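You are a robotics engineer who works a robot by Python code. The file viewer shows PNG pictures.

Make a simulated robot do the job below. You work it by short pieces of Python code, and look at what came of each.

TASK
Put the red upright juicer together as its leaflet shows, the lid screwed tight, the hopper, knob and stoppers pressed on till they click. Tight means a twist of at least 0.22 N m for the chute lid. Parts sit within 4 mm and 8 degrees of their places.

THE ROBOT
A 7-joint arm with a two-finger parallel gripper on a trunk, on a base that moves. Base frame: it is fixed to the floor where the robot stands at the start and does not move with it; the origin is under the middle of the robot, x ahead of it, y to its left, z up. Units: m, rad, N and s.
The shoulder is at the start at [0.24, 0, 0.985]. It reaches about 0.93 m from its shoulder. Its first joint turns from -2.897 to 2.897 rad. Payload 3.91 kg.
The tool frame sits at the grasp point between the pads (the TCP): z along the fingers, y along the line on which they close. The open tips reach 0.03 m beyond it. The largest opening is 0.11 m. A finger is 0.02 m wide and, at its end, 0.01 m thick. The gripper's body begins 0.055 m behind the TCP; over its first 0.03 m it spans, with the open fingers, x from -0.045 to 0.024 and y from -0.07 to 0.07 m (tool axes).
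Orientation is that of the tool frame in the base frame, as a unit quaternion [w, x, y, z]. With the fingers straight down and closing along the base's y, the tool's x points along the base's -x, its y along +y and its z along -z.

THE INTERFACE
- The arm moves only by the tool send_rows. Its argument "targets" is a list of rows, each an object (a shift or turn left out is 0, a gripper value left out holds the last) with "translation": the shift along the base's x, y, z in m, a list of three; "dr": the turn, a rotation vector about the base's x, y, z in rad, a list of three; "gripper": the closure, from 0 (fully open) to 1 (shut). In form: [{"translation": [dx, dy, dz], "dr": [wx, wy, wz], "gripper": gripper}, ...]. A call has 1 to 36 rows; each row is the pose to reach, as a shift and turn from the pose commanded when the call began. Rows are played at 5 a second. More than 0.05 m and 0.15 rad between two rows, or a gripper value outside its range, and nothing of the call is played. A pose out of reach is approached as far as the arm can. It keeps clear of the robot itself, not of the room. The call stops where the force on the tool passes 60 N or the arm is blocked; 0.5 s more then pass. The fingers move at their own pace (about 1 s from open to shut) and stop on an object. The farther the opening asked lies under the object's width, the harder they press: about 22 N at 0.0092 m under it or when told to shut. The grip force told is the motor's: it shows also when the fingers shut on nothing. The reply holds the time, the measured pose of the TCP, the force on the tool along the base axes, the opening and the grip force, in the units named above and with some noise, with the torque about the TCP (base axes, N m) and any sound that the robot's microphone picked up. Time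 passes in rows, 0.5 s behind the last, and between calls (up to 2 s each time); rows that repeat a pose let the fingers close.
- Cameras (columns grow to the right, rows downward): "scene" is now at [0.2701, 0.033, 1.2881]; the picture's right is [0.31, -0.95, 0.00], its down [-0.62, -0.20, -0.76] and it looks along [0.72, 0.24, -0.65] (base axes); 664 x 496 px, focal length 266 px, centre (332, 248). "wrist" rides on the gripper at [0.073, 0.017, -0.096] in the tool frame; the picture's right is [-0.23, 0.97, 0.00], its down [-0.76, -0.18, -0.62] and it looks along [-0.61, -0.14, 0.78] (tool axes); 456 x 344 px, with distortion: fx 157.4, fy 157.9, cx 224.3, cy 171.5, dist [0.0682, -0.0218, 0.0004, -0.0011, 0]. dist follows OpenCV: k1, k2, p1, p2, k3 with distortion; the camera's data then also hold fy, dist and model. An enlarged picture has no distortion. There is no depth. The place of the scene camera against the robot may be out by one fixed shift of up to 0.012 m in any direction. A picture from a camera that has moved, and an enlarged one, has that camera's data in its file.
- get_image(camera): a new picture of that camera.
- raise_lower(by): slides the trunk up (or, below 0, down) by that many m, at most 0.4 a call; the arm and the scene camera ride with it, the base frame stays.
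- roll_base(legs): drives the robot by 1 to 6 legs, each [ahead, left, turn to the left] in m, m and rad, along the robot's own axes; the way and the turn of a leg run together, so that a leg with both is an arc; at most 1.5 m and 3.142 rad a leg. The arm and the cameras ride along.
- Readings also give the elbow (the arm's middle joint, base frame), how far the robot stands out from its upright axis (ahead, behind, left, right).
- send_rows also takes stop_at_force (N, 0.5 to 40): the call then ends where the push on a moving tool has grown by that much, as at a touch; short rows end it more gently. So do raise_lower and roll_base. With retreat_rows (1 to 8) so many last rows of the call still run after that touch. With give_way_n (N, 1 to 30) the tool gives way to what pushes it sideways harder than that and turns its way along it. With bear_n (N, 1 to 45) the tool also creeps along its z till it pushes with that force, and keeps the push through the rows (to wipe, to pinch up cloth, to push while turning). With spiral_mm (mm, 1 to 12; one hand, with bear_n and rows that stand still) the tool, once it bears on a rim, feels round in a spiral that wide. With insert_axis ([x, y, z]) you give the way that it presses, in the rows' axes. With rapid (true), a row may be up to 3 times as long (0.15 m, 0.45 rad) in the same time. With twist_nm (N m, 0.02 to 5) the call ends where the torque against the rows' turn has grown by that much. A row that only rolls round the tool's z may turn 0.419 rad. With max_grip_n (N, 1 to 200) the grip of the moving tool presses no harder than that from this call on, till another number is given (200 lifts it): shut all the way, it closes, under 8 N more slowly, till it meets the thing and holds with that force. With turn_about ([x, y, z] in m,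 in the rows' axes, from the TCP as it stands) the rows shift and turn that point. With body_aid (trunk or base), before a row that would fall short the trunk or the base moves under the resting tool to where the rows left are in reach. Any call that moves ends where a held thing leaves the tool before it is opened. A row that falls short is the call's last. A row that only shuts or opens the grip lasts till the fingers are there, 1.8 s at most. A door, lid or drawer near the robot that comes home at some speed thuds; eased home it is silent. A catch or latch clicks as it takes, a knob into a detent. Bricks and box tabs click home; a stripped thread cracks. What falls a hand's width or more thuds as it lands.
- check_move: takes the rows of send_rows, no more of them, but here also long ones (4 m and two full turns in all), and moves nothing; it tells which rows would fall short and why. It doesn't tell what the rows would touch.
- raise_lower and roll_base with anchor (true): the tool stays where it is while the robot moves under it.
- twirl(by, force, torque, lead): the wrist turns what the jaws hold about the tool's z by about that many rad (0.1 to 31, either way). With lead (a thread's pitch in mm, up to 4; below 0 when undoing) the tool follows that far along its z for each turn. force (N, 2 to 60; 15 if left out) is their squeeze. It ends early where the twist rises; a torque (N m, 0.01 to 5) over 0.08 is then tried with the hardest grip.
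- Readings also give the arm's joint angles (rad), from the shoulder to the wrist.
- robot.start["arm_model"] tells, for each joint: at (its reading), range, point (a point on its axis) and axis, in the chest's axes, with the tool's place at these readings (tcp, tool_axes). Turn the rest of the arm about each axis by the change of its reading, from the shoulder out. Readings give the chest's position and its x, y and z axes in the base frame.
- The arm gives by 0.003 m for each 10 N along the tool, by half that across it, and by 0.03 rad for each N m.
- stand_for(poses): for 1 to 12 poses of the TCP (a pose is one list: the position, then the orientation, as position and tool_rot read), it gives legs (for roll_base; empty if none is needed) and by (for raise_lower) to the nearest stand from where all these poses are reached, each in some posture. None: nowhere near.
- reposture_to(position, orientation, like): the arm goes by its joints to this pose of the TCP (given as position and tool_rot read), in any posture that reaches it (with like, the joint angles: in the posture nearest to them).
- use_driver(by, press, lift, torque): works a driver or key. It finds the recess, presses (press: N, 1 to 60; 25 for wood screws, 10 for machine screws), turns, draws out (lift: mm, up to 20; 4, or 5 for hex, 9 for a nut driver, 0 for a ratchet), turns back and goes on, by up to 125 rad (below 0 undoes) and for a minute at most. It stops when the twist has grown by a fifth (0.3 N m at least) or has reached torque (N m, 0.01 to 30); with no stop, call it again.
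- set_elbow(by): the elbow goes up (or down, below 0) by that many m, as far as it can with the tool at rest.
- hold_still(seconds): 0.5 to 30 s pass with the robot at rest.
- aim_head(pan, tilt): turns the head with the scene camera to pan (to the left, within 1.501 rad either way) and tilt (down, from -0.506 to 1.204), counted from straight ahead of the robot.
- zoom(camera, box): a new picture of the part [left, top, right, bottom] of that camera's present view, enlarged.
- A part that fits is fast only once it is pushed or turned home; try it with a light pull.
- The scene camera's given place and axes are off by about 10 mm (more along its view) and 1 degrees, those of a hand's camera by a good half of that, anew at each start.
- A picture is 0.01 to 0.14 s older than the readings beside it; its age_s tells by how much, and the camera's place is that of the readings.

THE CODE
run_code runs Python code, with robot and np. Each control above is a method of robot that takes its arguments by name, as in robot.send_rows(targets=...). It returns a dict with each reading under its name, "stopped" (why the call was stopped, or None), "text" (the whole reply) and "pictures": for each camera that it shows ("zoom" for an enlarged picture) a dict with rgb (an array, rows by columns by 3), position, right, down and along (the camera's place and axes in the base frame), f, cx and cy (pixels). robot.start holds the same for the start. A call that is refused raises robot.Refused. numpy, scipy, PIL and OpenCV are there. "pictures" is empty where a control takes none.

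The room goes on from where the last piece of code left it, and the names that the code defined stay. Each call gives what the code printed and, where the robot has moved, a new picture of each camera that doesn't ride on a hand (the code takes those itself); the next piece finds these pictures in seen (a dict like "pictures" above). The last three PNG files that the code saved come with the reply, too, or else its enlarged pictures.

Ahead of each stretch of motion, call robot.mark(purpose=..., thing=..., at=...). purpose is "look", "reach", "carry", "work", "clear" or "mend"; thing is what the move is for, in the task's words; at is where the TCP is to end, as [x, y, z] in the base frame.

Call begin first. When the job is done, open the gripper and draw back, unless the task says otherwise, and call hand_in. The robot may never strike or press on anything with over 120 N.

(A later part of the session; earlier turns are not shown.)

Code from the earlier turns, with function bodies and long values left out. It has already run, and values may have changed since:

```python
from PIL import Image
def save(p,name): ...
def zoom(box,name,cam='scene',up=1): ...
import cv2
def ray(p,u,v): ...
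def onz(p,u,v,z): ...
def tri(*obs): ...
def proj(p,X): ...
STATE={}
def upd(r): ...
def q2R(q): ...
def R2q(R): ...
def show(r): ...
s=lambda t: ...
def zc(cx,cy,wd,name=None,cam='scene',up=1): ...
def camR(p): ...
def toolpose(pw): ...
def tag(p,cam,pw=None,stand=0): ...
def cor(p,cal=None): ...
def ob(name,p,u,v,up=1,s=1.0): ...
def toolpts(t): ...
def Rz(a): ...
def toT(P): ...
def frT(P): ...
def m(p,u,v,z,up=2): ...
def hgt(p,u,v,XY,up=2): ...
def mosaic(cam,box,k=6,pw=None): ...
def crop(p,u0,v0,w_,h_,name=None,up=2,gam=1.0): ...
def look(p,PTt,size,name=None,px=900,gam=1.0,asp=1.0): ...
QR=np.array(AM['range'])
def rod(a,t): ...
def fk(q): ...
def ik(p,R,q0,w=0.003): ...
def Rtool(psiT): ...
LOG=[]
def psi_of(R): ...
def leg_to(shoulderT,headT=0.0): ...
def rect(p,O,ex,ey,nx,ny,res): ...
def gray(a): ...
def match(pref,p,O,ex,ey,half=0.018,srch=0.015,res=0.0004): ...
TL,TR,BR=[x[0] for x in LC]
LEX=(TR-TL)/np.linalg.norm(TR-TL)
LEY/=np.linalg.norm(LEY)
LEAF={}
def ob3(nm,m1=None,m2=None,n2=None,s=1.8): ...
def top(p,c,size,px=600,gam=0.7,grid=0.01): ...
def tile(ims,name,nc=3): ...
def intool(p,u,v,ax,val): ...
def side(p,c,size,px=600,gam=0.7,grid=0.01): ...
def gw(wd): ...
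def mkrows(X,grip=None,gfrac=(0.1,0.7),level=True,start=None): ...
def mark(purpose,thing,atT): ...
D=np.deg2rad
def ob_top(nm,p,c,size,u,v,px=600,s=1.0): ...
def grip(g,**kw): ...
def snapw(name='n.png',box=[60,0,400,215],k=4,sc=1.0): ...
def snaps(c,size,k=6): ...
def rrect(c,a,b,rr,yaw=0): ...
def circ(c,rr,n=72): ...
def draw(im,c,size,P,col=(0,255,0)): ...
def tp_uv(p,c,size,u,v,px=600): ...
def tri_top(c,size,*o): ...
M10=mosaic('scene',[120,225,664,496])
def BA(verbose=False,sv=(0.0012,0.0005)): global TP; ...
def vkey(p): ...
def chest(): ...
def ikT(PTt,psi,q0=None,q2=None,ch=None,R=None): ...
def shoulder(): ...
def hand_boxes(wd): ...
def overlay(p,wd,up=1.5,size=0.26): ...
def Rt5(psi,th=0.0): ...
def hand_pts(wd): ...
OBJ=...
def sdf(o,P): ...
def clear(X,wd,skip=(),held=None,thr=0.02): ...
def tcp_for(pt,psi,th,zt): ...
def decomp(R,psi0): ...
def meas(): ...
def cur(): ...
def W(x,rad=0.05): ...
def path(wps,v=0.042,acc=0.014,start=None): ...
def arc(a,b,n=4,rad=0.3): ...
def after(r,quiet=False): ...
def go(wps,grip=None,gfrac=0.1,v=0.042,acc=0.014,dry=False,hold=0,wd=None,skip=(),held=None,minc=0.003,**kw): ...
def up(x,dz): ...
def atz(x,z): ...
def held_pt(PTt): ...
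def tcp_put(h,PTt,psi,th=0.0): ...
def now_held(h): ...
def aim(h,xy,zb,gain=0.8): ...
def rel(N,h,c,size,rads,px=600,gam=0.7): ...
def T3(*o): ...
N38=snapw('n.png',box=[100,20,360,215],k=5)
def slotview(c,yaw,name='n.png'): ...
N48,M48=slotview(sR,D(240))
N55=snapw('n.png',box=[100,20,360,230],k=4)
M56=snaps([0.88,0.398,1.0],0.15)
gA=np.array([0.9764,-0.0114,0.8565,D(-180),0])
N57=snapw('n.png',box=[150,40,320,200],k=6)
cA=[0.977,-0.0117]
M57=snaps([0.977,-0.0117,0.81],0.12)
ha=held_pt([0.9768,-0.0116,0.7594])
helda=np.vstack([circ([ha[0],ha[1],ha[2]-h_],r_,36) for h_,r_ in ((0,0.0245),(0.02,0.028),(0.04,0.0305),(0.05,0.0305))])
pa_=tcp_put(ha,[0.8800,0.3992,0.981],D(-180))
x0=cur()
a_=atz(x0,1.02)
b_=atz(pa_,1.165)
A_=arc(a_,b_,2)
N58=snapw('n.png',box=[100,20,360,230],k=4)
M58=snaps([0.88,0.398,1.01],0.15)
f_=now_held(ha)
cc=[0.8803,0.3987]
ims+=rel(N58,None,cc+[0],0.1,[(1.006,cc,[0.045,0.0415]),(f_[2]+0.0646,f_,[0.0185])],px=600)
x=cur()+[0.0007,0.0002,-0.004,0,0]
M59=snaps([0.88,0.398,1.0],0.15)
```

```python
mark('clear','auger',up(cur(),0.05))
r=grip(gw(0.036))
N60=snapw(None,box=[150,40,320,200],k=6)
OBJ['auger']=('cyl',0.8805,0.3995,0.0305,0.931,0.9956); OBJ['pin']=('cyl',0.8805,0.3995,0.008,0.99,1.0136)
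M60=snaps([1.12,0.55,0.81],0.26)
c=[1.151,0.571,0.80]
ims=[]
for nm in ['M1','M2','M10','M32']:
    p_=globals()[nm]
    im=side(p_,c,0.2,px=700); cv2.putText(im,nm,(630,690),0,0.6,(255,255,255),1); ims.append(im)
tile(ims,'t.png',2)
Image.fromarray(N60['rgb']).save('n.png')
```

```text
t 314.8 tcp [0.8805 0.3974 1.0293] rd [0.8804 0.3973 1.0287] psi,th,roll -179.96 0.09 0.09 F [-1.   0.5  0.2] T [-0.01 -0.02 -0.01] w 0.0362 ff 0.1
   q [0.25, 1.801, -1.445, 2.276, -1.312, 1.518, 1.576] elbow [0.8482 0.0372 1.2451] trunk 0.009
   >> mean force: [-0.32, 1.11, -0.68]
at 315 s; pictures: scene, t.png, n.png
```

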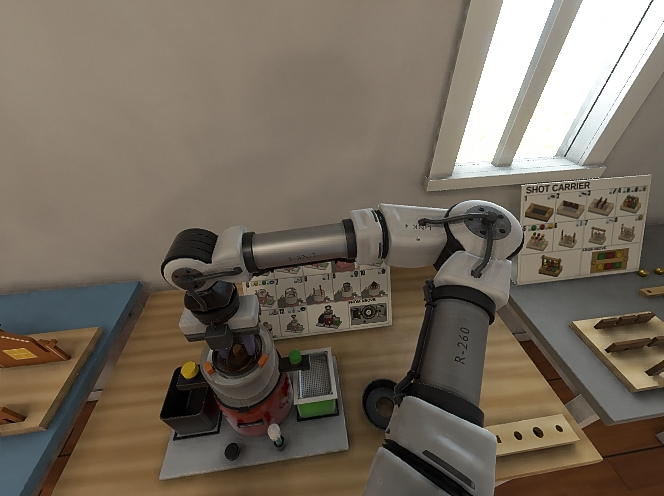

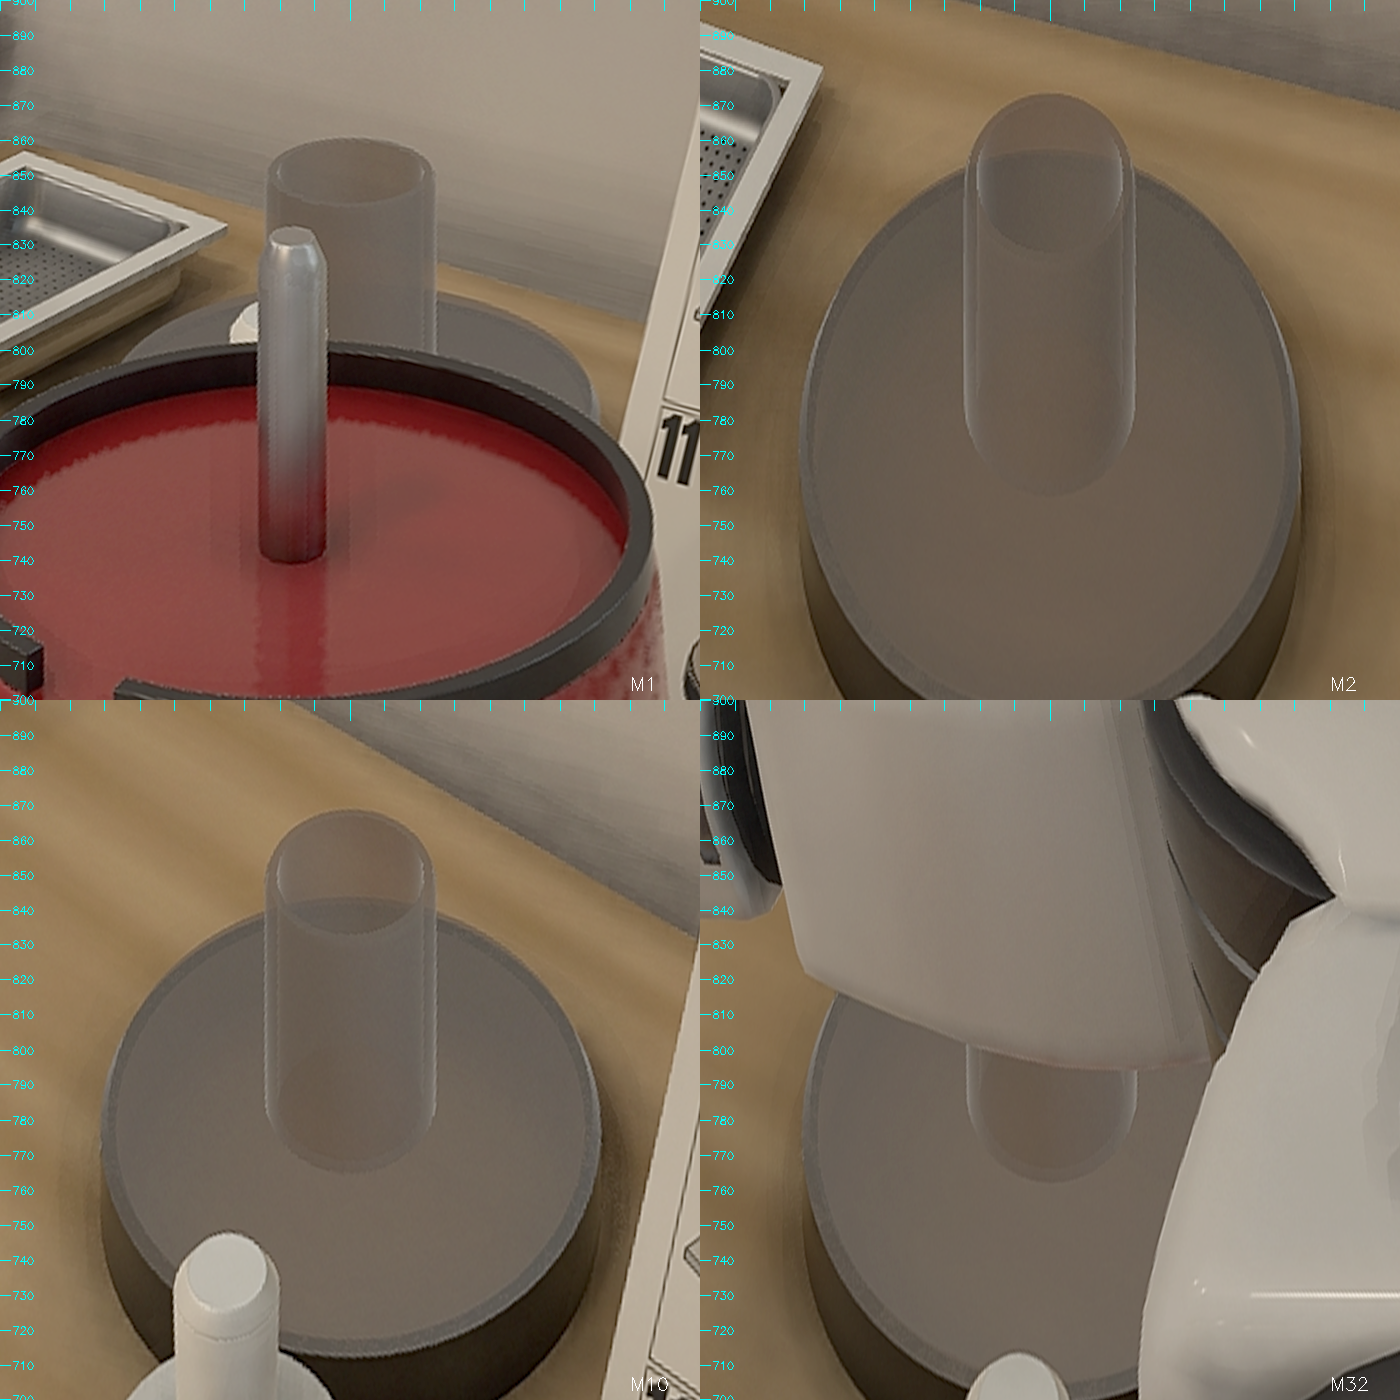

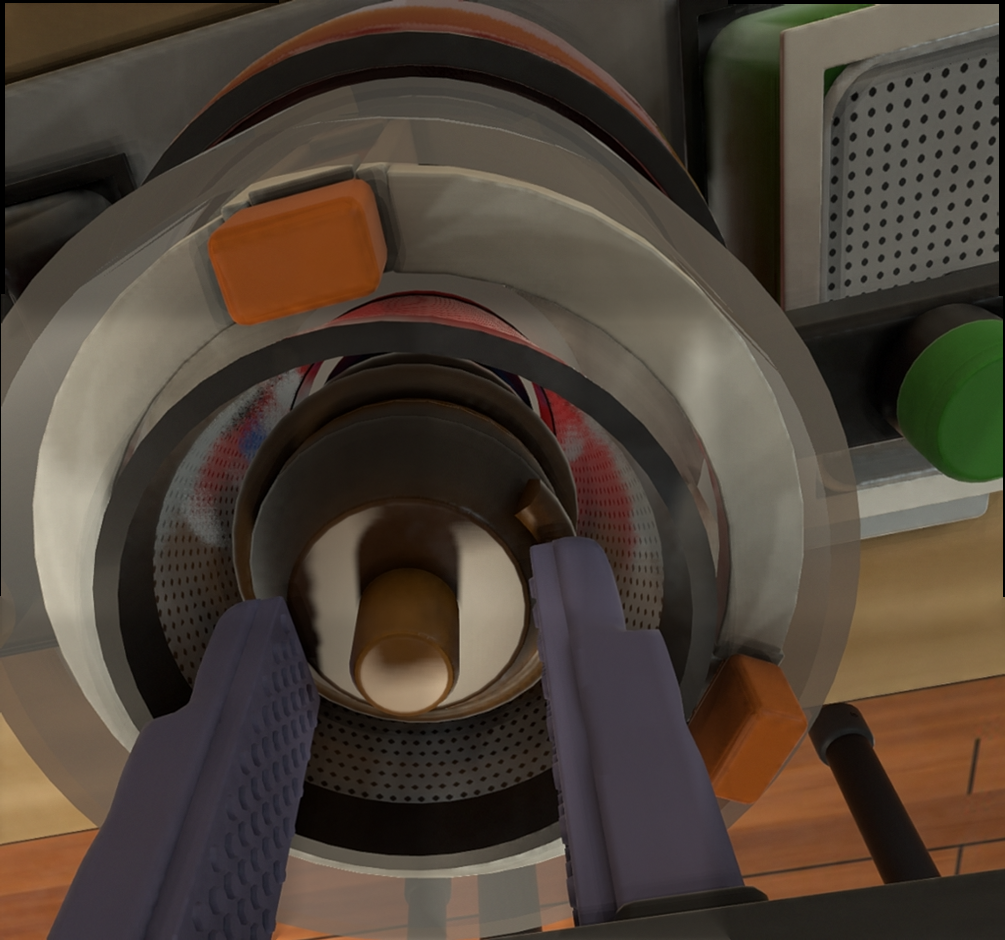

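```python
print(LEAF if not isinstance(LEAF,np.ndarray) else LEAF.shape)
for nm in ['N38','N40','N41','N39','N53','N56','N35','N36','N37']:
    p_=globals()[nm]; print(nm,toT(cor(p_)['position']))
Image.fromarray(LEAF).save('leaf.png') if isinstance(LEAF,np.ndarray) and LEAF.ndim==3 else None
```

```text
{'L00': 1, 'L01': 1, 'L02': 1, 'L10': 1, 'L11': 1, 'L12': 1, 'L21': 1, 'L22': 1, 'L30': 1, 'L31': 1, 'L32': 1, 'L40': 1, 'L41': 1, 'L42': 1}
N38 [0.9551 0.4703 1.2157]
N40 [0.9569 0.4688 1.133 ]
N41 [0.9577 0.4709 1.1334]
N39 [0.9576 0.4684 1.2073]
N53 [0.952  0.3772 1.1977]
N56 [ 1.0498 -0.0331  0.9874]
N35 [0.8076 0.421  1.1747]
N36 [0.8102 0.4185 1.0772]
N37 [ 0.8001 -0.0508  1.014 ]
at 315 s; pictures: none, as the robot has not moved
```

```python
print(toT(TL),toT(TR),toT(BR),toT(LEX),toT(LEY))
Nl=snapw(None,box=[60,0,456,120],k=6)
ex=LEX/np.linalg.norm(LEX); ey=LEY/np.linalg.norm(LEY)
Wd=np.linalg.norm(TR-TL); Hh=np.linalg.norm(BR-TR); print(Wd,Hh)
cL=TL+ex*Wd*0.4+ey*Hh*0.68
im=rect(N38,cL,ex,ey,1500,900,0.00024); Image.fromarray((255*(im/255.)**0.75).astype(np.uint8)).save('leaf.png')
im=rect(M10,cL,ex,ey,1500,900,0.00024); Image.fromarray((255*(im/255.)**0.75).astype(np.uint8)).save('leaf2.png')
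```

```text
[1.1906 0.4404 1.0245] [1.1919 0.02   1.0236] [1.036  0.0257 0.7708] [ 0.0031 -1.     -0.0021] [-0.5247  0.0002 -0.8513]
0.4204091134452767 0.29713226860086145
at 315 s; pictures: leaf.png, leaf2.png
```

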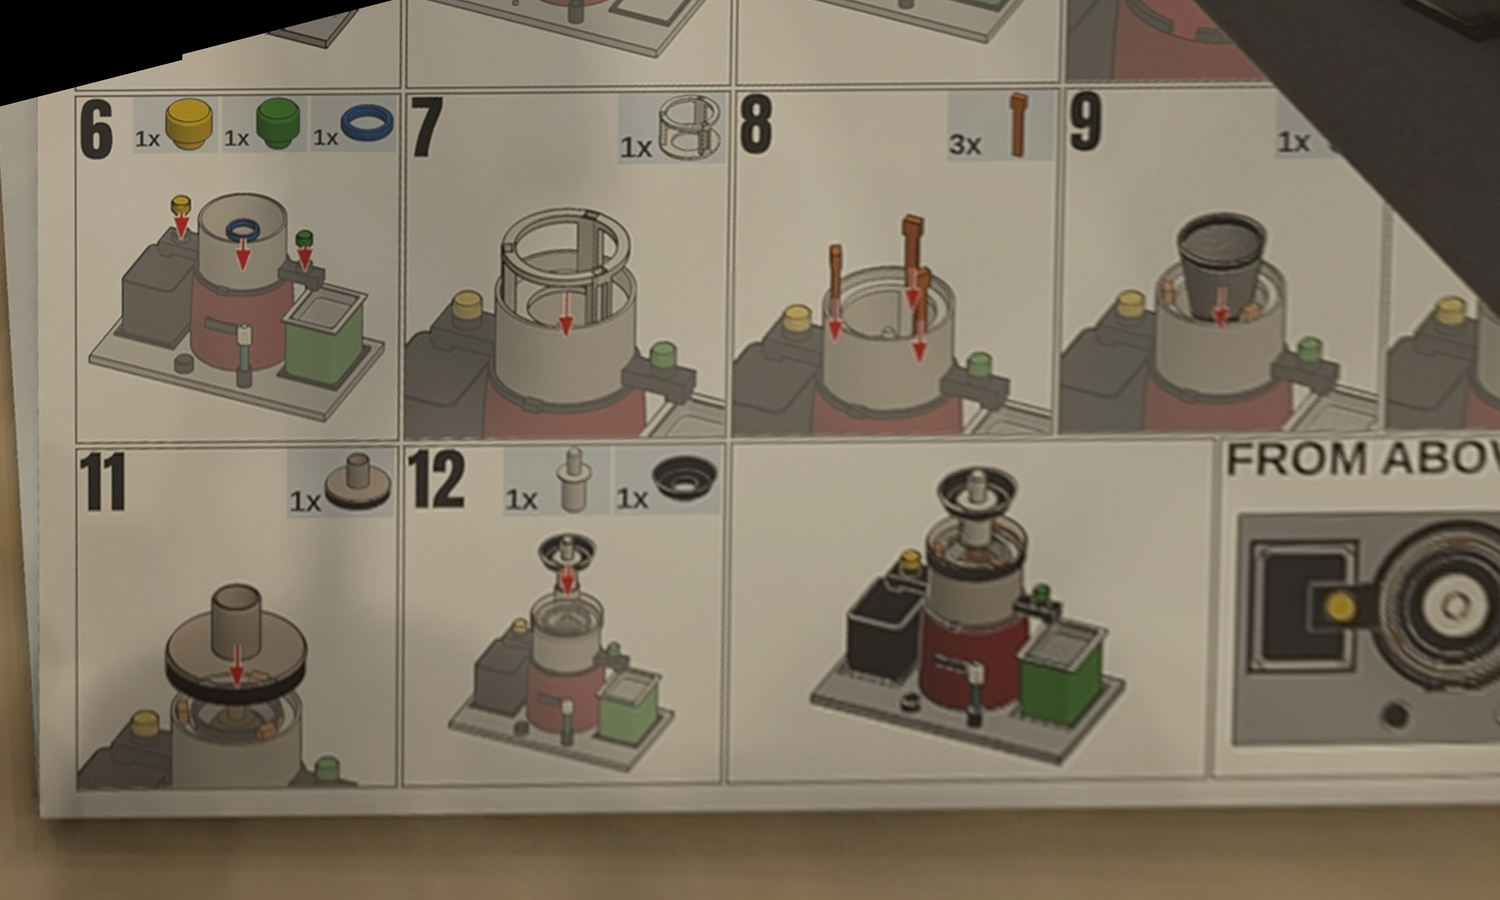

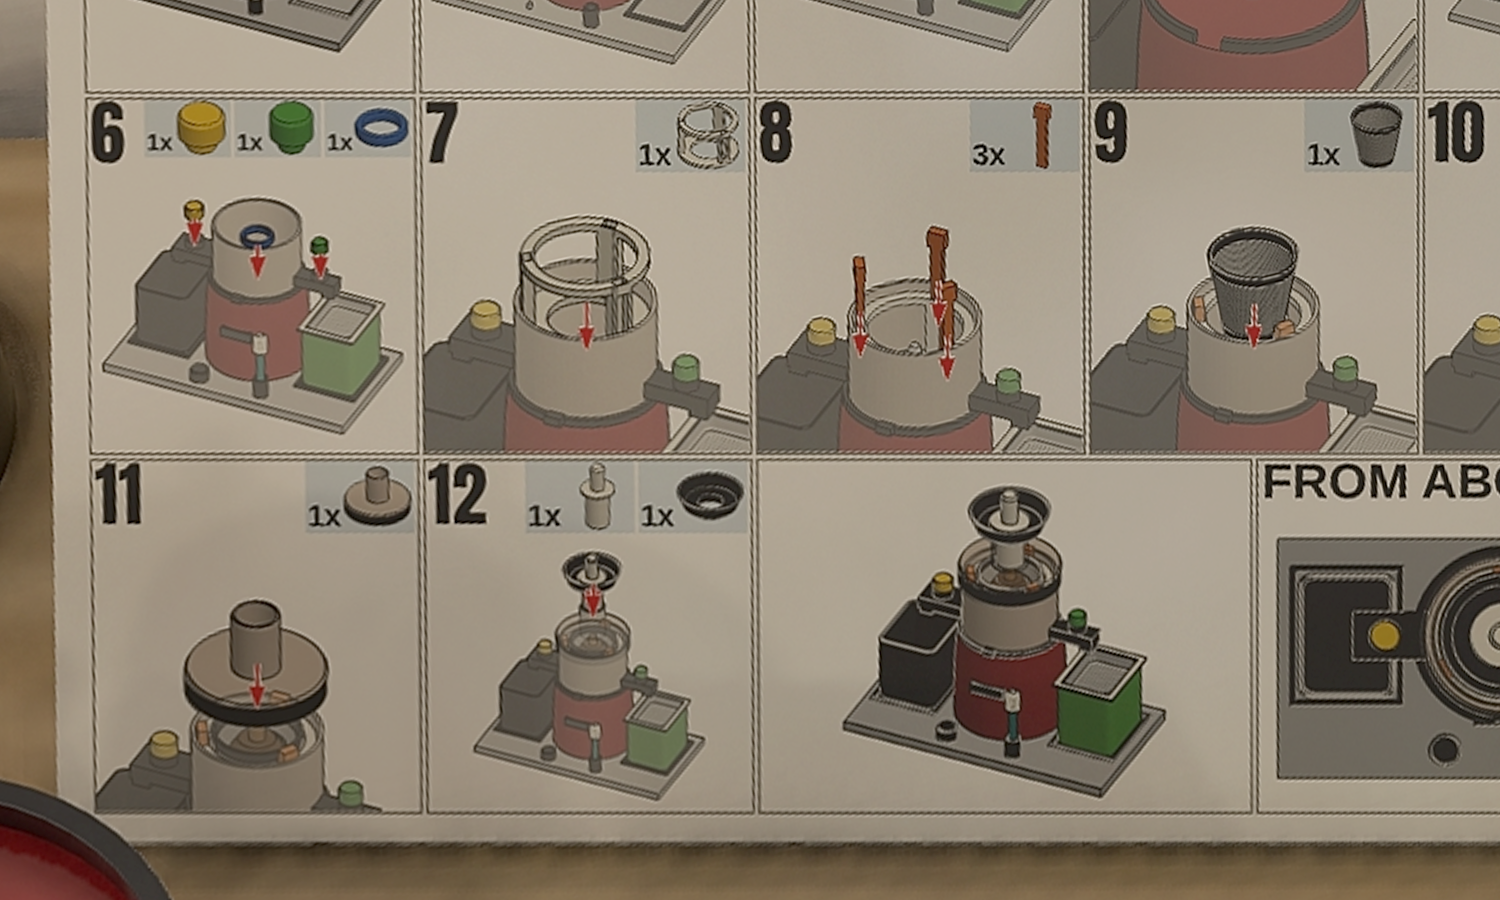

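```python
cc=[0.880,0.3992]
ims=[]
for p_ in (N58,M56,N48,N38):
    ims+=rel(p_,None,cc+[0],0.15,[(1.004,cc,[0.0615,0.0655])],px=750)
tile(ims,'t.png',2)
```

```text
at 315 s; pictures: t.png
```

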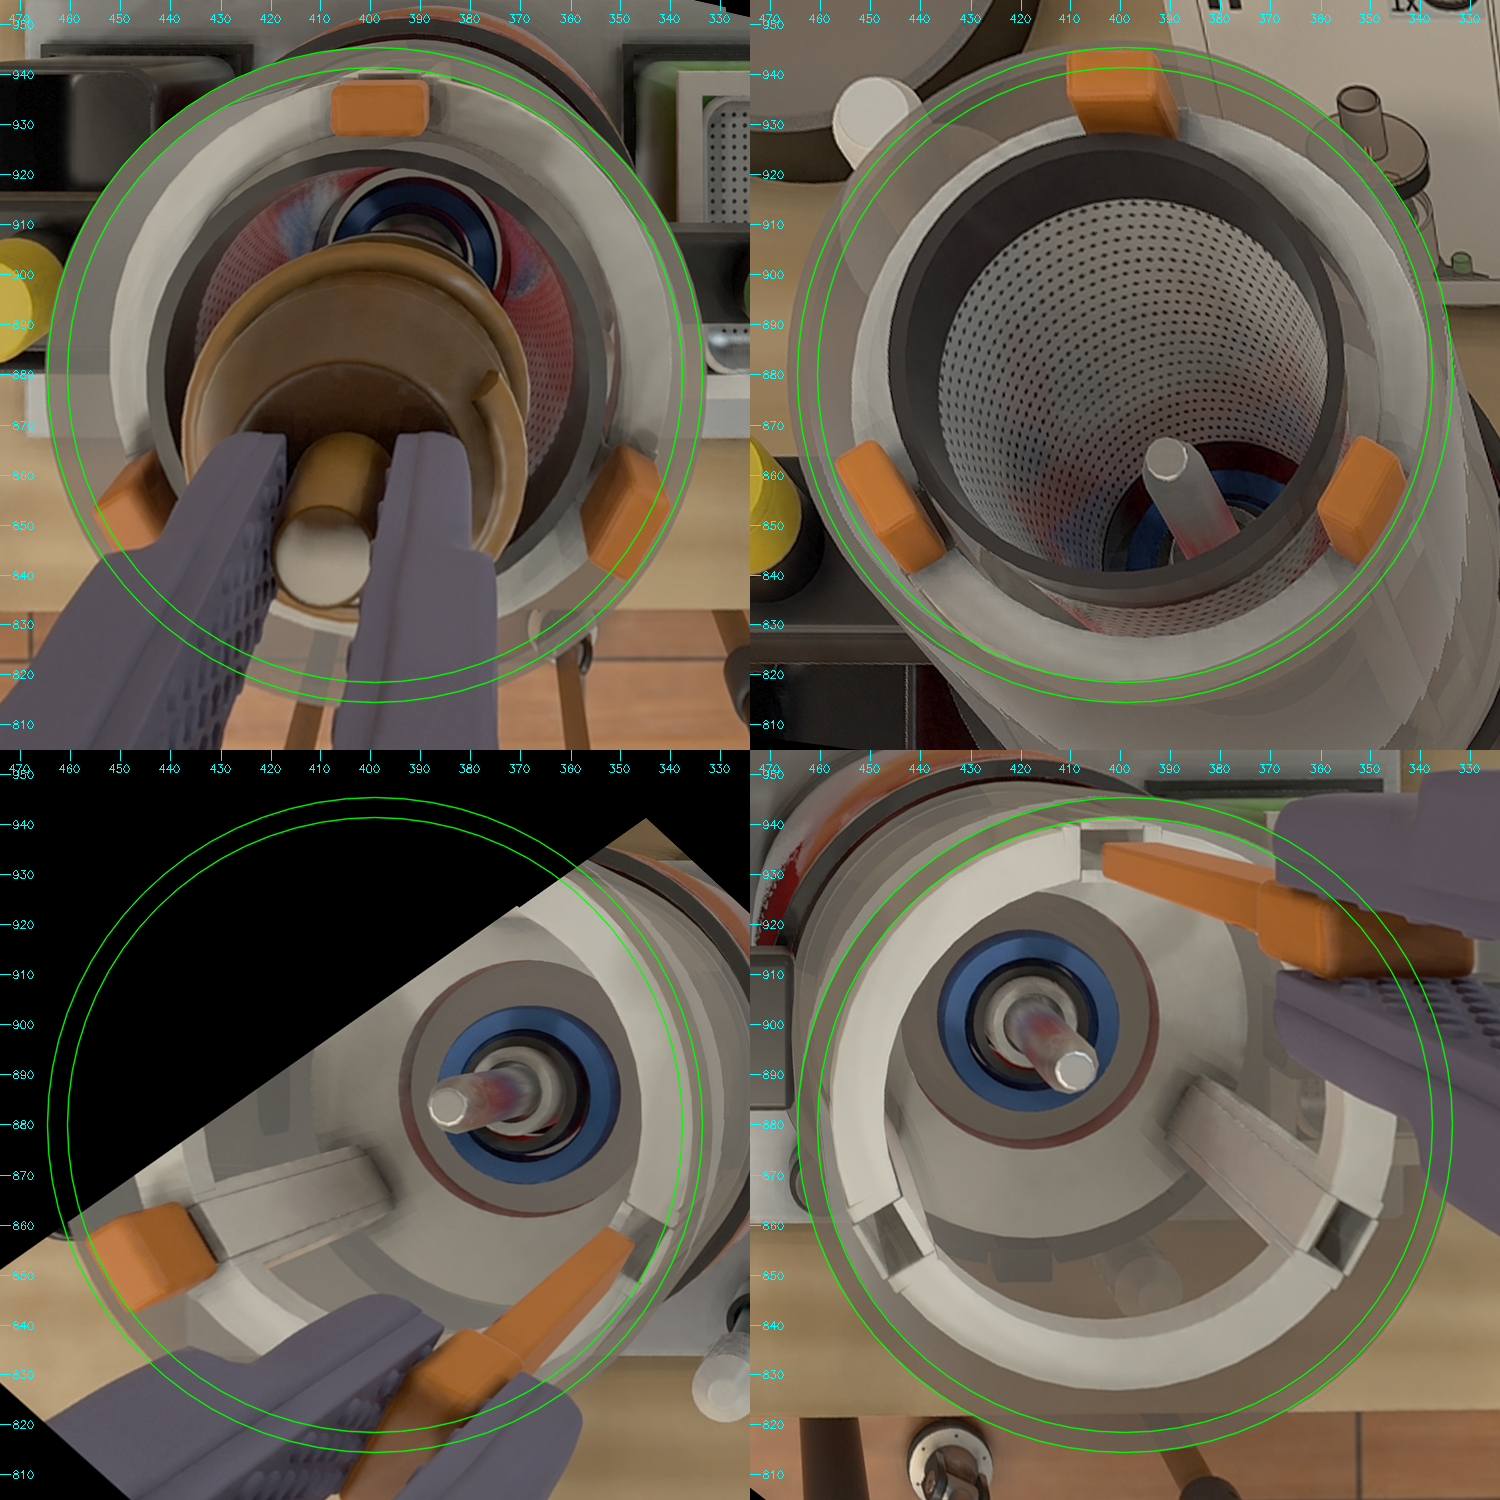

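```python
for P_,ps in (([1.151,0.571,0.828],-45),([1.151,0.571,0.828],0),([0.88,0.3995,1.065],70),([0.88,0.3995,1.065],-250)):
    q0=np.array(STATE['r']['joint angles']); q0[6]=np.clip(-1.57-D(ps),-2.9,2.9)
    q,e,el=ikT(P_,D(ps),q0=q0); print(P_,ps,np.round(q,2),round(e,4),el)
print(QR)
cLd=[1.151,0.571]
OBJ['lid']=('cyl',1.151,0.571,0.0705,0.7594,0.789); OBJ['chute']=('cyl',1.151,0.571,0.0245,0.7594,0.851)
gL=np.array([1.151,0.571,0.829,D(-45),0])
x0=cur()
wp=[W(atz(x0,1.10),0.035),W([1.02,0.52,1.09,D(-115),0],0.1),W(atz(gL,1.0),0.06),W(atz(gL,0.90))]
X=go(wp,grip=gw(0.072),gfrac=0.3,skip=('auger','pin'),dry=True); print(np.round(X[::2],3))
```

```text
[1.151, 0.571, 0.828] -45 [-0.56  1.44 -1.73  0.81 -1.56  1.37 -1.43] 0.0 [0.9102 0.311  1.1058]
[1.151, 0.571, 0.828] 0 [-0.56  1.44 -1.73  0.81 -1.56  1.37 -2.22] 0.0 [0.9102 0.311  1.1058]
[0.88, 0.3995, 1.065] 70 [ 0.25  1.84 -1.36  2.25 -1.23  1.56 -2.8 ] 0.0 [0.8442 0.0397 1.2612]
[0.88, 0.3995, 1.065] -250 [ 0.25  1.84 -1.36  2.25 -1.23  1.56  2.79] 0.0 [0.8442 0.0397 1.2612]
[[-2.8623  2.8623]
 [-1.1519  2.1642]
 [-2.5656  2.5656]
 [ 0.0349  2.5656]
 [-2.8623  2.8623]
 [-2.0071  2.0071]
 [-3.002   3.002 ]]
24 rows; clear {'basket': (6.9, 'finger', 0), 'w3': (7.2, 'finger', 0), 'w2': (7.4, 'finger', 0), 'bowl': (16.3, 'finger', 0), 'cage': (19.4, 'finger', 0)} 
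[[ 0.88   0.399  1.043 -3.142  0.   ]
 [ 0.891  0.409  1.099 -3.051  0.   ]
 [ 0.924  0.437  1.097 -2.784  0.   ]
 [ 0.957  0.466  1.094 -2.517  0.   ]
 [ 0.99   0.494  1.092 -2.25   0.   ]
 [ 1.022  0.517  1.084 -1.983  0.   ]
 [ 1.051  0.532  1.069 -1.716  0.   ]
 [ 1.08   0.543  1.049 -1.448  0.   ]
 [ 1.109  0.554  1.029 -1.181  0.   ]
 [ 1.137  0.566  1.008 -0.914  0.   ]
 [ 1.151  0.571  0.94  -0.785  0.   ]
 [ 1.151  0.571  0.903 -0.785  0.   ]]
at 315 s; pictures: scene
```

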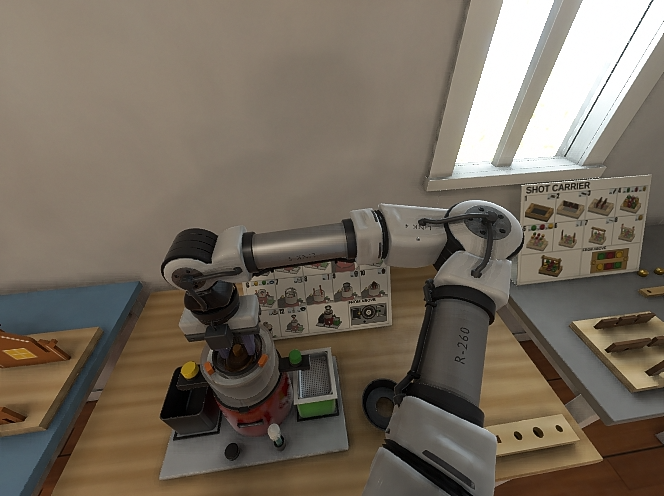

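```python
def joints(q,ch=None):
    c,C=ch or chest(); a,b,P,A=fk(np.array(q)); return np.array([toT(C@p_+c) for p_ in P]),np.array([toT(C@a_) for a_ in A]),toT(C@a+c)
J,A,t_=joints(STATE['r']['joint angles']); print(np.round(J,3)); print(np.round(A,2)); print(t_)
S=robot.get_image(camera='scene')['pictures']['scene']; tag(S,'s'); q_=cor(S)
im=cv2.resize(S['rgb'],None,fx=2.2,fy=2.2,interpolation=cv2.INTER_CUBIC)
def pp(X): return tuple(int(round(a*2.2)) for a in proj(q_,frT(X))[0])
for i in range(2,7):
    cv2.circle(im,pp(J[i]),4,(0,255,0),-1); cv2.line(im,pp(J[i]-0.07*A[i]),pp(J[i]+0.07*A[i]),(255,255,0),1)
    if i<6: cv2.line(im,pp(J[i]),pp(J[i+1]),(0,255,0),1)
    cv2.putText(im,str(i+1),pp(J[i]+0.07*A[i]),0,0.6,(255,0,0),2)
for i in (3,5):
    u=np.cross(A[i],[0,0,1.]); u/=np.linalg.norm(u); v_=np.cross(A[i],u)
    for s_ in (-0.06,0.06):
        cv2.polylines(im,[np.array([pp(J[i]+s_*A[i]+0.05*(np.cos(t)*u+np.sin(t)*v_)) for t in np.linspace(0,6.283,40)])],True,(0,255,255),1)
Image.fromarray(im).save('s.png')
```

```text
[[0.56  0.238 1.259]
 [0.56  0.238 1.159]
 [0.64  0.17  1.184]
 [0.849 0.038 1.245]
 [0.882 0.154 1.248]
 [0.88  0.398 1.235]
 [0.88  0.398 1.165]]
[[-0.   -0.   -1.  ]
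 [-0.65 -0.76  0.  ]
 [ 0.74 -0.63  0.23]
 [-0.25  0.05  0.97]
 [-0.01  1.   -0.05]
 [-1.   -0.01  0.  ]
 [-0.   -0.   -1.  ]]
[0.8798 0.398  1.0295]
at 315 s; pictures: s.png
```

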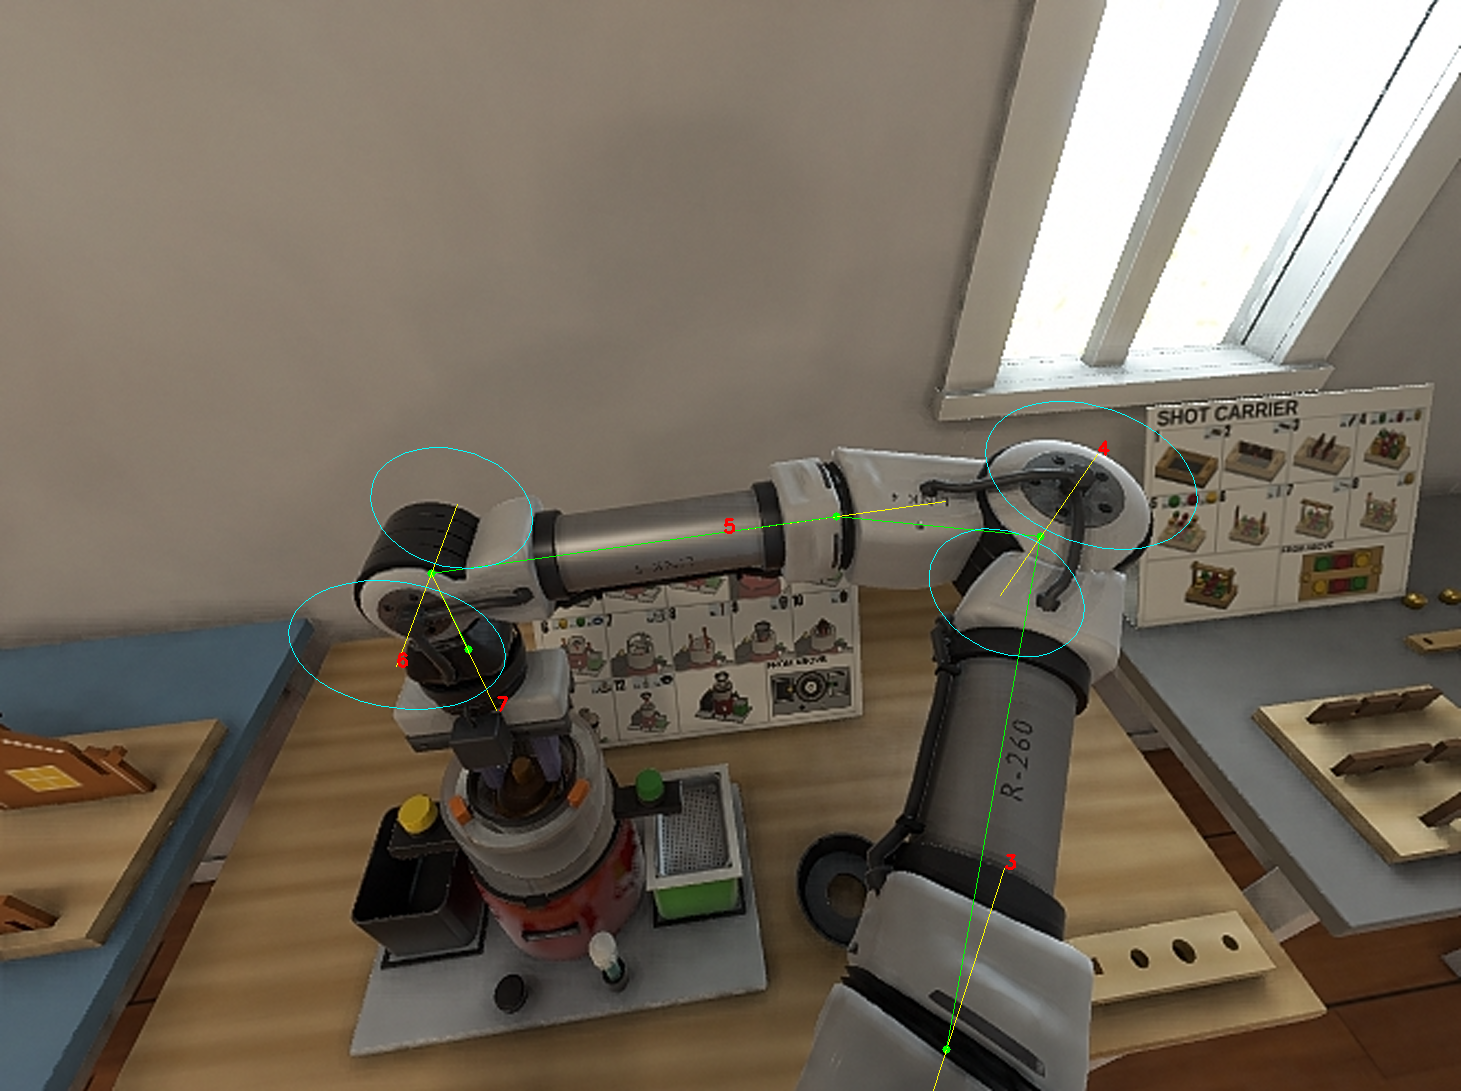

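```python
def simq(X,q0,ch=None):
    q=np.array(q0,float); out=[]
    for x in X:
        q,e,el=ikT(x[:3],x[3],q0=q,ch=ch,R=Rt5(x[3],x[4])); out.append(q)
    return np.array(out)
for r_,_ in LOG[-45:]:
    print(r_['t'],toT(r_['position']).round(3),np.round(r_['joint angles'],2),toT(r_['elbow']).round(3))
# replay juicer -> auger
x0=np.array([0.8798,0.3987,1.0275,D(-180),0]); a_=atz(x0,1.10); g_=np.array([0.976,-0.0108,0.89,D(-180),0]); b_=atz(g_,0.99)
A_=arc(a_,b_,2)
for w_,z_ in zip(A_,[1.09,1.04]): w_[2]=z_
Xr=path([W(a_,0.035)]+A_+[W(b_,0.06),W(g_)],start=x0)
print(np.round(simq(Xr,[0.244,1.824,-1.463,2.274,-1.306,1.491,1.576])[-1],2))
```

```text
189.2 [0.88  0.399 0.95 ] [-0.2   1.78 -1.58  2.02 -1.39  1.47 -1.39] [0.909 0.039 1.181]
190.2 [0.88  0.399 0.95 ] [-0.2   1.78 -1.58  2.02 -1.39  1.47 -1.39] [0.909 0.039 1.181]
191.8 [0.882 0.399 1.026] [-0.19  1.87 -1.44  1.96 -1.25  1.57 -1.43] [0.899 0.038 1.22 ]
193.0 [0.882 0.399 1.076] [-0.19  1.87 -1.44  1.96 -1.24  1.57 -1.43] [0.898 0.04  1.27 ]
195.0 [0.88  0.541 1.077] [-0.19  1.87 -1.44  1.96 -1.24  1.57 -1.43] [0.899 0.181 1.274]
197.5 [0.832 0.702 0.901] [-0.68  1.63 -1.76  1.65 -1.53  1.37 -1.6 ] [0.904 0.355 1.174]
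200.9 [0.833 0.699 0.825] [-0.7   1.53 -1.86  1.6  -1.62  1.28 -1.6 ] [0.9   0.36  1.136]
206.1 [0.834 0.699 0.825] [-0.7   1.53 -1.86  1.6  -1.62  1.28 -1.6 ] [0.9   0.36  1.136]
209.1 [0.833 0.7   0.856] [-0.69  1.57 -1.82  1.63 -1.58  1.32 -1.6 ] [0.902 0.353 1.148]
216.6 [0.879 0.4   1.078] [ 0.24  1.8  -1.31  2.24 -1.23  1.63 -1.56] [0.852 0.042 1.249]
228.5 [0.879 0.399 0.981] [ 0.23  1.69 -1.54  2.3  -1.47  1.51 -1.54] [0.857 0.04  1.201]
229.8 [0.88  0.398 0.981] [ 0.24  1.69 -1.54  2.3  -1.47  1.51 -1.54] [0.859 0.039 1.205]
235.9 [ 0.729 -0.029  0.917] [ 1.74  1.72 -1.76  2.42 -1.61  1.34  0.22] [ 0.381 -0.072  1.206]
238.1 [ 0.728 -0.03   0.875] [ 1.72  1.66 -1.87  2.4  -1.74  1.31  0.24] [ 0.382 -0.074  1.18 ]
238.9 [ 0.728 -0.03   0.875] [ 1.72  1.66 -1.87  2.4  -1.74  1.31  0.24] [ 0.382 -0.076  1.179]
243.4 [0.934 0.399 1.12 ] [ 0.24  1.94 -1.34  2.03 -1.13  1.61 -0.18] [0.837 0.052 1.297]
244.3 [0.935 0.398 1.111] [ 0.24  1.93 -1.35  2.04 -1.15  1.6  -0.19] [0.84  0.051 1.293]
248.3 [0.936 0.399 1.037] [ 0.23  1.86 -1.5   2.11 -1.29  1.49 -0.15] [0.85  0.049 1.262]
249.1 [0.936 0.4   1.036] [ 0.22  1.86 -1.5   2.11 -1.29  1.49 -0.15] [0.849 0.05  1.263]
253.4 [ 0.731 -0.071  0.915] [ 1.76  1.63 -1.72  2.31 -1.62  1.42  0.1 ] [ 0.371 -0.07   1.176]
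254.9 [ 0.727 -0.072  0.876] [ 1.75  1.59 -1.82  2.29 -1.72  1.37  0.1 ] [ 0.376 -0.073  1.157]
255.7 [ 0.727 -0.072  0.876] [ 1.75  1.59 -1.82  2.29 -1.72  1.37  0.1 ] [ 0.376 -0.073  1.157]
261.0 [0.853 0.446 1.113] [ 0.12  1.94 -1.28  2.19 -1.11  1.58  1.14] [0.854 0.086 1.298]
264.9 [0.854 0.444 1.037] [ 0.11  1.86 -1.45  2.27 -1.28  1.48  1.18] [0.869 0.084 1.264]
265.7 [0.854 0.444 1.037] [ 0.11  1.86 -1.45  2.27 -1.28  1.48  1.18] [0.869 0.084 1.264]
270.5 [ 0.727 -0.113  0.905] [ 1.78  1.48 -1.66  2.19 -1.7   1.55 -0.03] [ 0.365 -0.068  1.122]
271.8 [ 0.727 -0.114  0.875] [ 1.77  1.45 -1.73  2.17 -1.76  1.51 -0.04] [ 0.368 -0.064  1.111]
272.8 [ 0.727 -0.115  0.875] [ 1.77  1.45 -1.73  2.17 -1.76  1.51 -0.04] [ 0.372 -0.065  1.109]
277.5 [0.853 0.352 1.115] [ 0.45  1.93 -1.2   2.32 -1.06  1.58  2.  ] [ 0.791 -0.006  1.296]
278.5 [0.854 0.349 1.108] [ 0.46  1.92 -1.21  2.33 -1.08  1.57  2.  ] [ 0.79  -0.007  1.295]
282.7 [0.853 0.347 1.036] [ 0.44  1.86 -1.4   2.41 -1.26  1.47  2.05] [ 0.801 -0.007  1.264]
283.5 [0.853 0.347 1.036] [ 0.44  1.86 -1.4   2.41 -1.26  1.47  2.05] [ 0.801 -0.007  1.264]
287.2 [ 0.829 -0.028  0.905] [ 1.44  1.46 -1.66  2.22 -1.71  1.57  0.33] [ 0.48  -0.11   1.114]
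288.5 [ 0.829 -0.027  0.871] [ 1.44  1.43 -1.74  2.21 -1.78  1.53  0.33] [ 0.479 -0.11   1.1  ]
289.2 [ 0.829 -0.027  0.871] [ 1.44  1.43 -1.74  2.21 -1.78  1.53  0.33] [ 0.479 -0.11   1.1  ]
294.2 [0.882 0.399 1.1  ] [ 0.26  1.89 -1.29  2.2  -1.15  1.6   1.54] [0.836 0.042 1.283]
295.9 [0.878 0.399 1.042] [ 0.26  1.84 -1.43  2.27 -1.27  1.51  1.57] [0.843 0.039 1.261]
298.1 [0.88  0.399 1.026] [ 0.25  1.82 -1.46  2.28 -1.31  1.49  1.57] [0.846 0.041 1.253]
298.9 [0.879 0.402 1.028] [ 0.24  1.82 -1.46  2.27 -1.31  1.49  1.58] [0.847 0.043 1.253]
302.9 [ 0.979 -0.011  0.891] [ 1.01  1.48 -1.67  1.84 -1.68  1.5   0.39] [ 0.632 -0.115  1.127]
304.4 [ 0.977 -0.011  0.858] [ 1.01  1.44 -1.73  1.83 -1.73  1.46  0.38] [ 0.631 -0.112  1.109]
305.2 [ 0.976 -0.009  0.857] [ 1.01  1.44 -1.73  1.83 -1.73  1.46  0.38] [ 0.63  -0.111  1.111]
310.4 [0.88  0.399 1.078] [ 0.25  1.84 -1.33  2.23 -1.2   1.59  1.56] [0.842 0.038 1.263]
314.0 [0.881 0.399 1.03 ] [ 0.25  1.8  -1.44  2.28 -1.31  1.51  1.58] [0.848 0.034 1.246]
314.8 [0.88  0.397 1.029] [ 0.25  1.8  -1.44  2.28 -1.31  1.52  1.58] [0.848 0.037 1.245]
[ 1.01  1.49 -1.67  1.85 -1.68  1.49  0.39]
at 315 s; pictures: none, as the robot has not moved
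```

```python
def linkclear(Q,ch=None,thr=0.08,skip=()):
    best={}
    for i,q in enumerate(np.atleast_2d(Q)):
        J,A,t_=joints(q,ch); P=[];R=[];L=[]
        for a,b,r_,nm in ((J[1],J[3],0.052,'upper'),(J[3]-0.02*A[3],J[3]+0.02*A[3],0.055,'elbow'),(J[3],J[4],0.05,'l4'),(J[4],J[5],0.042,'fore'),(J[5],J[6],0.052,'wrist')):
            for t in np.linspace(0,1,14): P.append(a+(b-a)*t);R.append(r_);L.append(nm)
        P=np.array(P);R=np.array(R)
        for k,o in OBJ.items():
            if k in skip: continue
            d=sdf(o,P)-R; j=d.argmin()
            if d[j]<thr and d[j]<best.get(k,(9,))[0]: best[k]=(d[j],L[j],i)
    return {k:(round(float(v[0])*1000),v[1],v[2]) for k,v in sorted(best.items(),key=lambda a:a[1][0])}
Xf=np.vstack([X,np.linspace(X[-1],gL,4)[1:]])
Q=simq(Xf,STATE['r']['joint angles']); print(np.round(Q[-1],2),joints(Q[-1])[0][3],linkclear(Q))
```

```text
[-0.56  1.4  -1.64  0.81 -1.65  1.41 -1.43] [0.9089 0.3094 1.0958] {'bowl': (23, 'elbow', 26), 'basket': (31, 'elbow', 26), 'w3': (33, 'elbow', 26), 'cage': (35, 'elbow', 26), 'w1': (36, 'l4', 26), 'auger': (48, 'elbow', 26), 'pin': (52, 'elbow', 26), 'sockR': (57, 'elbow', 26), 'chute': (61, 'wrist', 26), 'leaflet': (63, 'fore', 26)}
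at 315 s; pictures: none, as the robot has not moved
```

```python
def ikq2(x,q2,q0):
    q=np.array(q0,float)
    for t in np.linspace(q[1],q2,8): q,e,el=ikT(x[:3],x[3],q0=q,q2=t,R=Rt5(x[3],x[4]))
    return q,e,el
for q2 in (1.5,1.6,1.7,1.8):
    q,e,el=ikq2(gL,q2,Q[-1]); print('lid',np.round(q,2),round(e,4),el.round(3),linkclear(q))
O0=dict(OBJ)
OBJ['L']=('cyl',0.88,0.3995,0.0705,0.99,1.022); OBJ['Ch']=('cyl',0.88,0.3995,0.0245,1.0,1.086); OBJ['H']=('cyl',0.88,0.3995,0.056,1.07,1.11)
gP=np.array([1.0186,0.5033,0.875,D(-120),0])
qP=simq(np.linspace(cur(),gP,10),STATE['r']['joint angles'])[-1]; print(np.round(qP,2),linkclear(qP))
for q2 in (1.7,1.8,1.9,2.0,2.1):
    q,e,el=ikq2(gP,q2,qP); print('pusher',np.round(q,2),round(e,4),el.round(3),linkclear(q))
OBJ.clear(); OBJ.update(O0)
```

```text
lid [-0.58  1.5  -1.87  0.81 -1.41  1.31 -1.44] 0.0 [0.912 0.315 1.123] {'bowl': (49, 'elbow', 0), 'basket': (55, 'elbow', 0), 'w1': (57, 'l4', 0), 'w3': (58, 'elbow', 0), 'cage': (61, 'elbow', 0), 'chute': (61, 'wrist', 0), 'leaflet': (67, 'fore', 0), 'pin': (71, 'elbow', 0), 'auger': (71, 'elbow', 0)}
lid [-0.62  1.6  -2.12  0.81 -1.15  1.2  -1.47] 0.0 [0.91  0.327 1.15 ] {'chute': (61, 'wrist', 0), 'leaflet': (72, 'fore', 0), 'bowl': (77, 'elbow', 0), 'w1': (78, 'l4', 0), 'basket': (79, 'elbow', 0)}
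lid [-0.7   1.7  -2.43  0.81 -0.81  1.09 -1.55] 0.0 [0.904 0.35  1.178] {'chute': (61, 'wrist', 0), 'leaflet': (75, 'wrist', 0)}
lid [-0.75  1.73 -2.57  0.81 -0.67  1.06 -1.59] 0.0002 [0.899 0.361 1.187] {'chute': (61, 'wrist', 0), 'leaflet': (75, 'wrist', 0)}
[-0.15  1.56 -1.76  1.67 -1.61  1.39  0.32] {'H': (17, 'fore', 0), 'L': (48, 'fore', 0), 'Ch': (50, 'fore', 0), 'bowl': (56, 'wrist', 0), 'cage': (63, 'wrist', 0), 'w1': (65, 'fore', 0), 'basket': (76, 'fore', 0)}
pusher [-0.19  1.7  -1.89  1.67 -1.47  1.24  0.32] 0.0 [0.914 0.176 1.194] {'H': (18, 'fore', 0), 'L': (51, 'wrist', 0), 'Ch': (55, 'fore', 0), 'bowl': (56, 'wrist', 0), 'cage': (63, 'wrist', 0), 'w1': (72, 'wrist', 0), 'basket': (76, 'wrist', 0)}
pusher [-0.23  1.8  -2.    1.67 -1.36  1.13  0.3 ] 0.0 [0.912 0.19  1.226] {'H': (20, 'fore', 0), 'L': (51, 'wrist', 0), 'bowl': (56, 'wrist', 0), 'Ch': (59, 'fore', 0), 'cage': (63, 'wrist', 0), 'w1': (72, 'wrist', 0), 'basket': (76, 'wrist', 0)}
pusher [-0.28  1.9  -2.12  1.67 -1.25  1.02  0.27] 0.0 [0.907 0.209 1.258] {'H': (23, 'fore', 0), 'L': (51, 'wrist', 0), 'bowl': (56, 'wrist', 0), 'Ch': (62, 'fore', 0), 'cage': (63, 'wrist', 0), 'w1': (72, 'wrist', 0), 'basket': (76, 'wrist', 0)}
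pusher [-0.36  2.   -2.25  1.67 -1.1   0.91  0.21] 0.0 [0.898 0.233 1.288] {'H': (27, 'fore', 0), 'L': (51, 'wrist', 0), 'bowl': (56, 'wrist', 0), 'cage': (63, 'wrist', 0), 'Ch': (66, 'fore', 0), 'w1': (72, 'wrist', 0), 'basket': (76, 'wrist', 0)}
pusher [-0.47  2.1  -2.43  1.67 -0.92  0.79  0.11] 0.0 [0.884 0.265 1.317] {'H': (31, 'fore', 0), 'L': (51, 'wrist', 0), 'bowl': (56, 'wrist', 0), 'cage': (63, 'wrist', 0), 'Ch': (70, 'fore', 0), 'w1': (72, 'wrist', 0), 'basket': (76, 'wrist', 0)}
at 315 s; pictures: none, as the robot has not moved
```

```python
mark('reach','chute lid',gL)
print(linkclear(Q[:len(X)]))
r=go(wp,grip=gw(0.072),gfrac=0.3,skip=('auger','pin'))
N61=snapw('n.png',box=[60,0,400,260],k=4)
ims=rel(N61,None,cLd+[0],0.16,[(0.851,cLd,[0.024,0.0205]),(0.7835,cLd,[0.0705])],px=700)
tile(ims,'t.png',2)
```

```text
{'bowl': (61, 'elbow', 23), 'basket': (67, 'elbow', 23), 'w3': (69, 'elbow', 23), 'cage': (72, 'elbow', 23), 'w1': (79, 'l4', 23)}
24 rows; clear {'basket': (6.9, 'finger', 0), 'w3': (7.2, 'finger', 0), 'w2': (7.4, 'finger', 0), 'bowl': (16.3, 'finger', 0), 'cage': (19.4, 'finger', 0)} 
t 320.2 tcp [1.1509 0.5713 0.9   ] rd [1.1499 0.5709 0.8999] psi,th,roll -45.05 -0.11 0.20 F [0.1 0.7 0.1] T [ 0.01 -0.05  0.02] w 0.0723 ff 0.1
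   q [-0.517, 1.501, -1.606, 0.904, -1.604, 1.497, -1.389] elbow [0.9168 0.2952 1.1336] trunk 0.009
   cmd [ 1.151   0.571   0.9    -0.7854  0.    ]
at 320 s; pictures: scene, n.png, t.png
```

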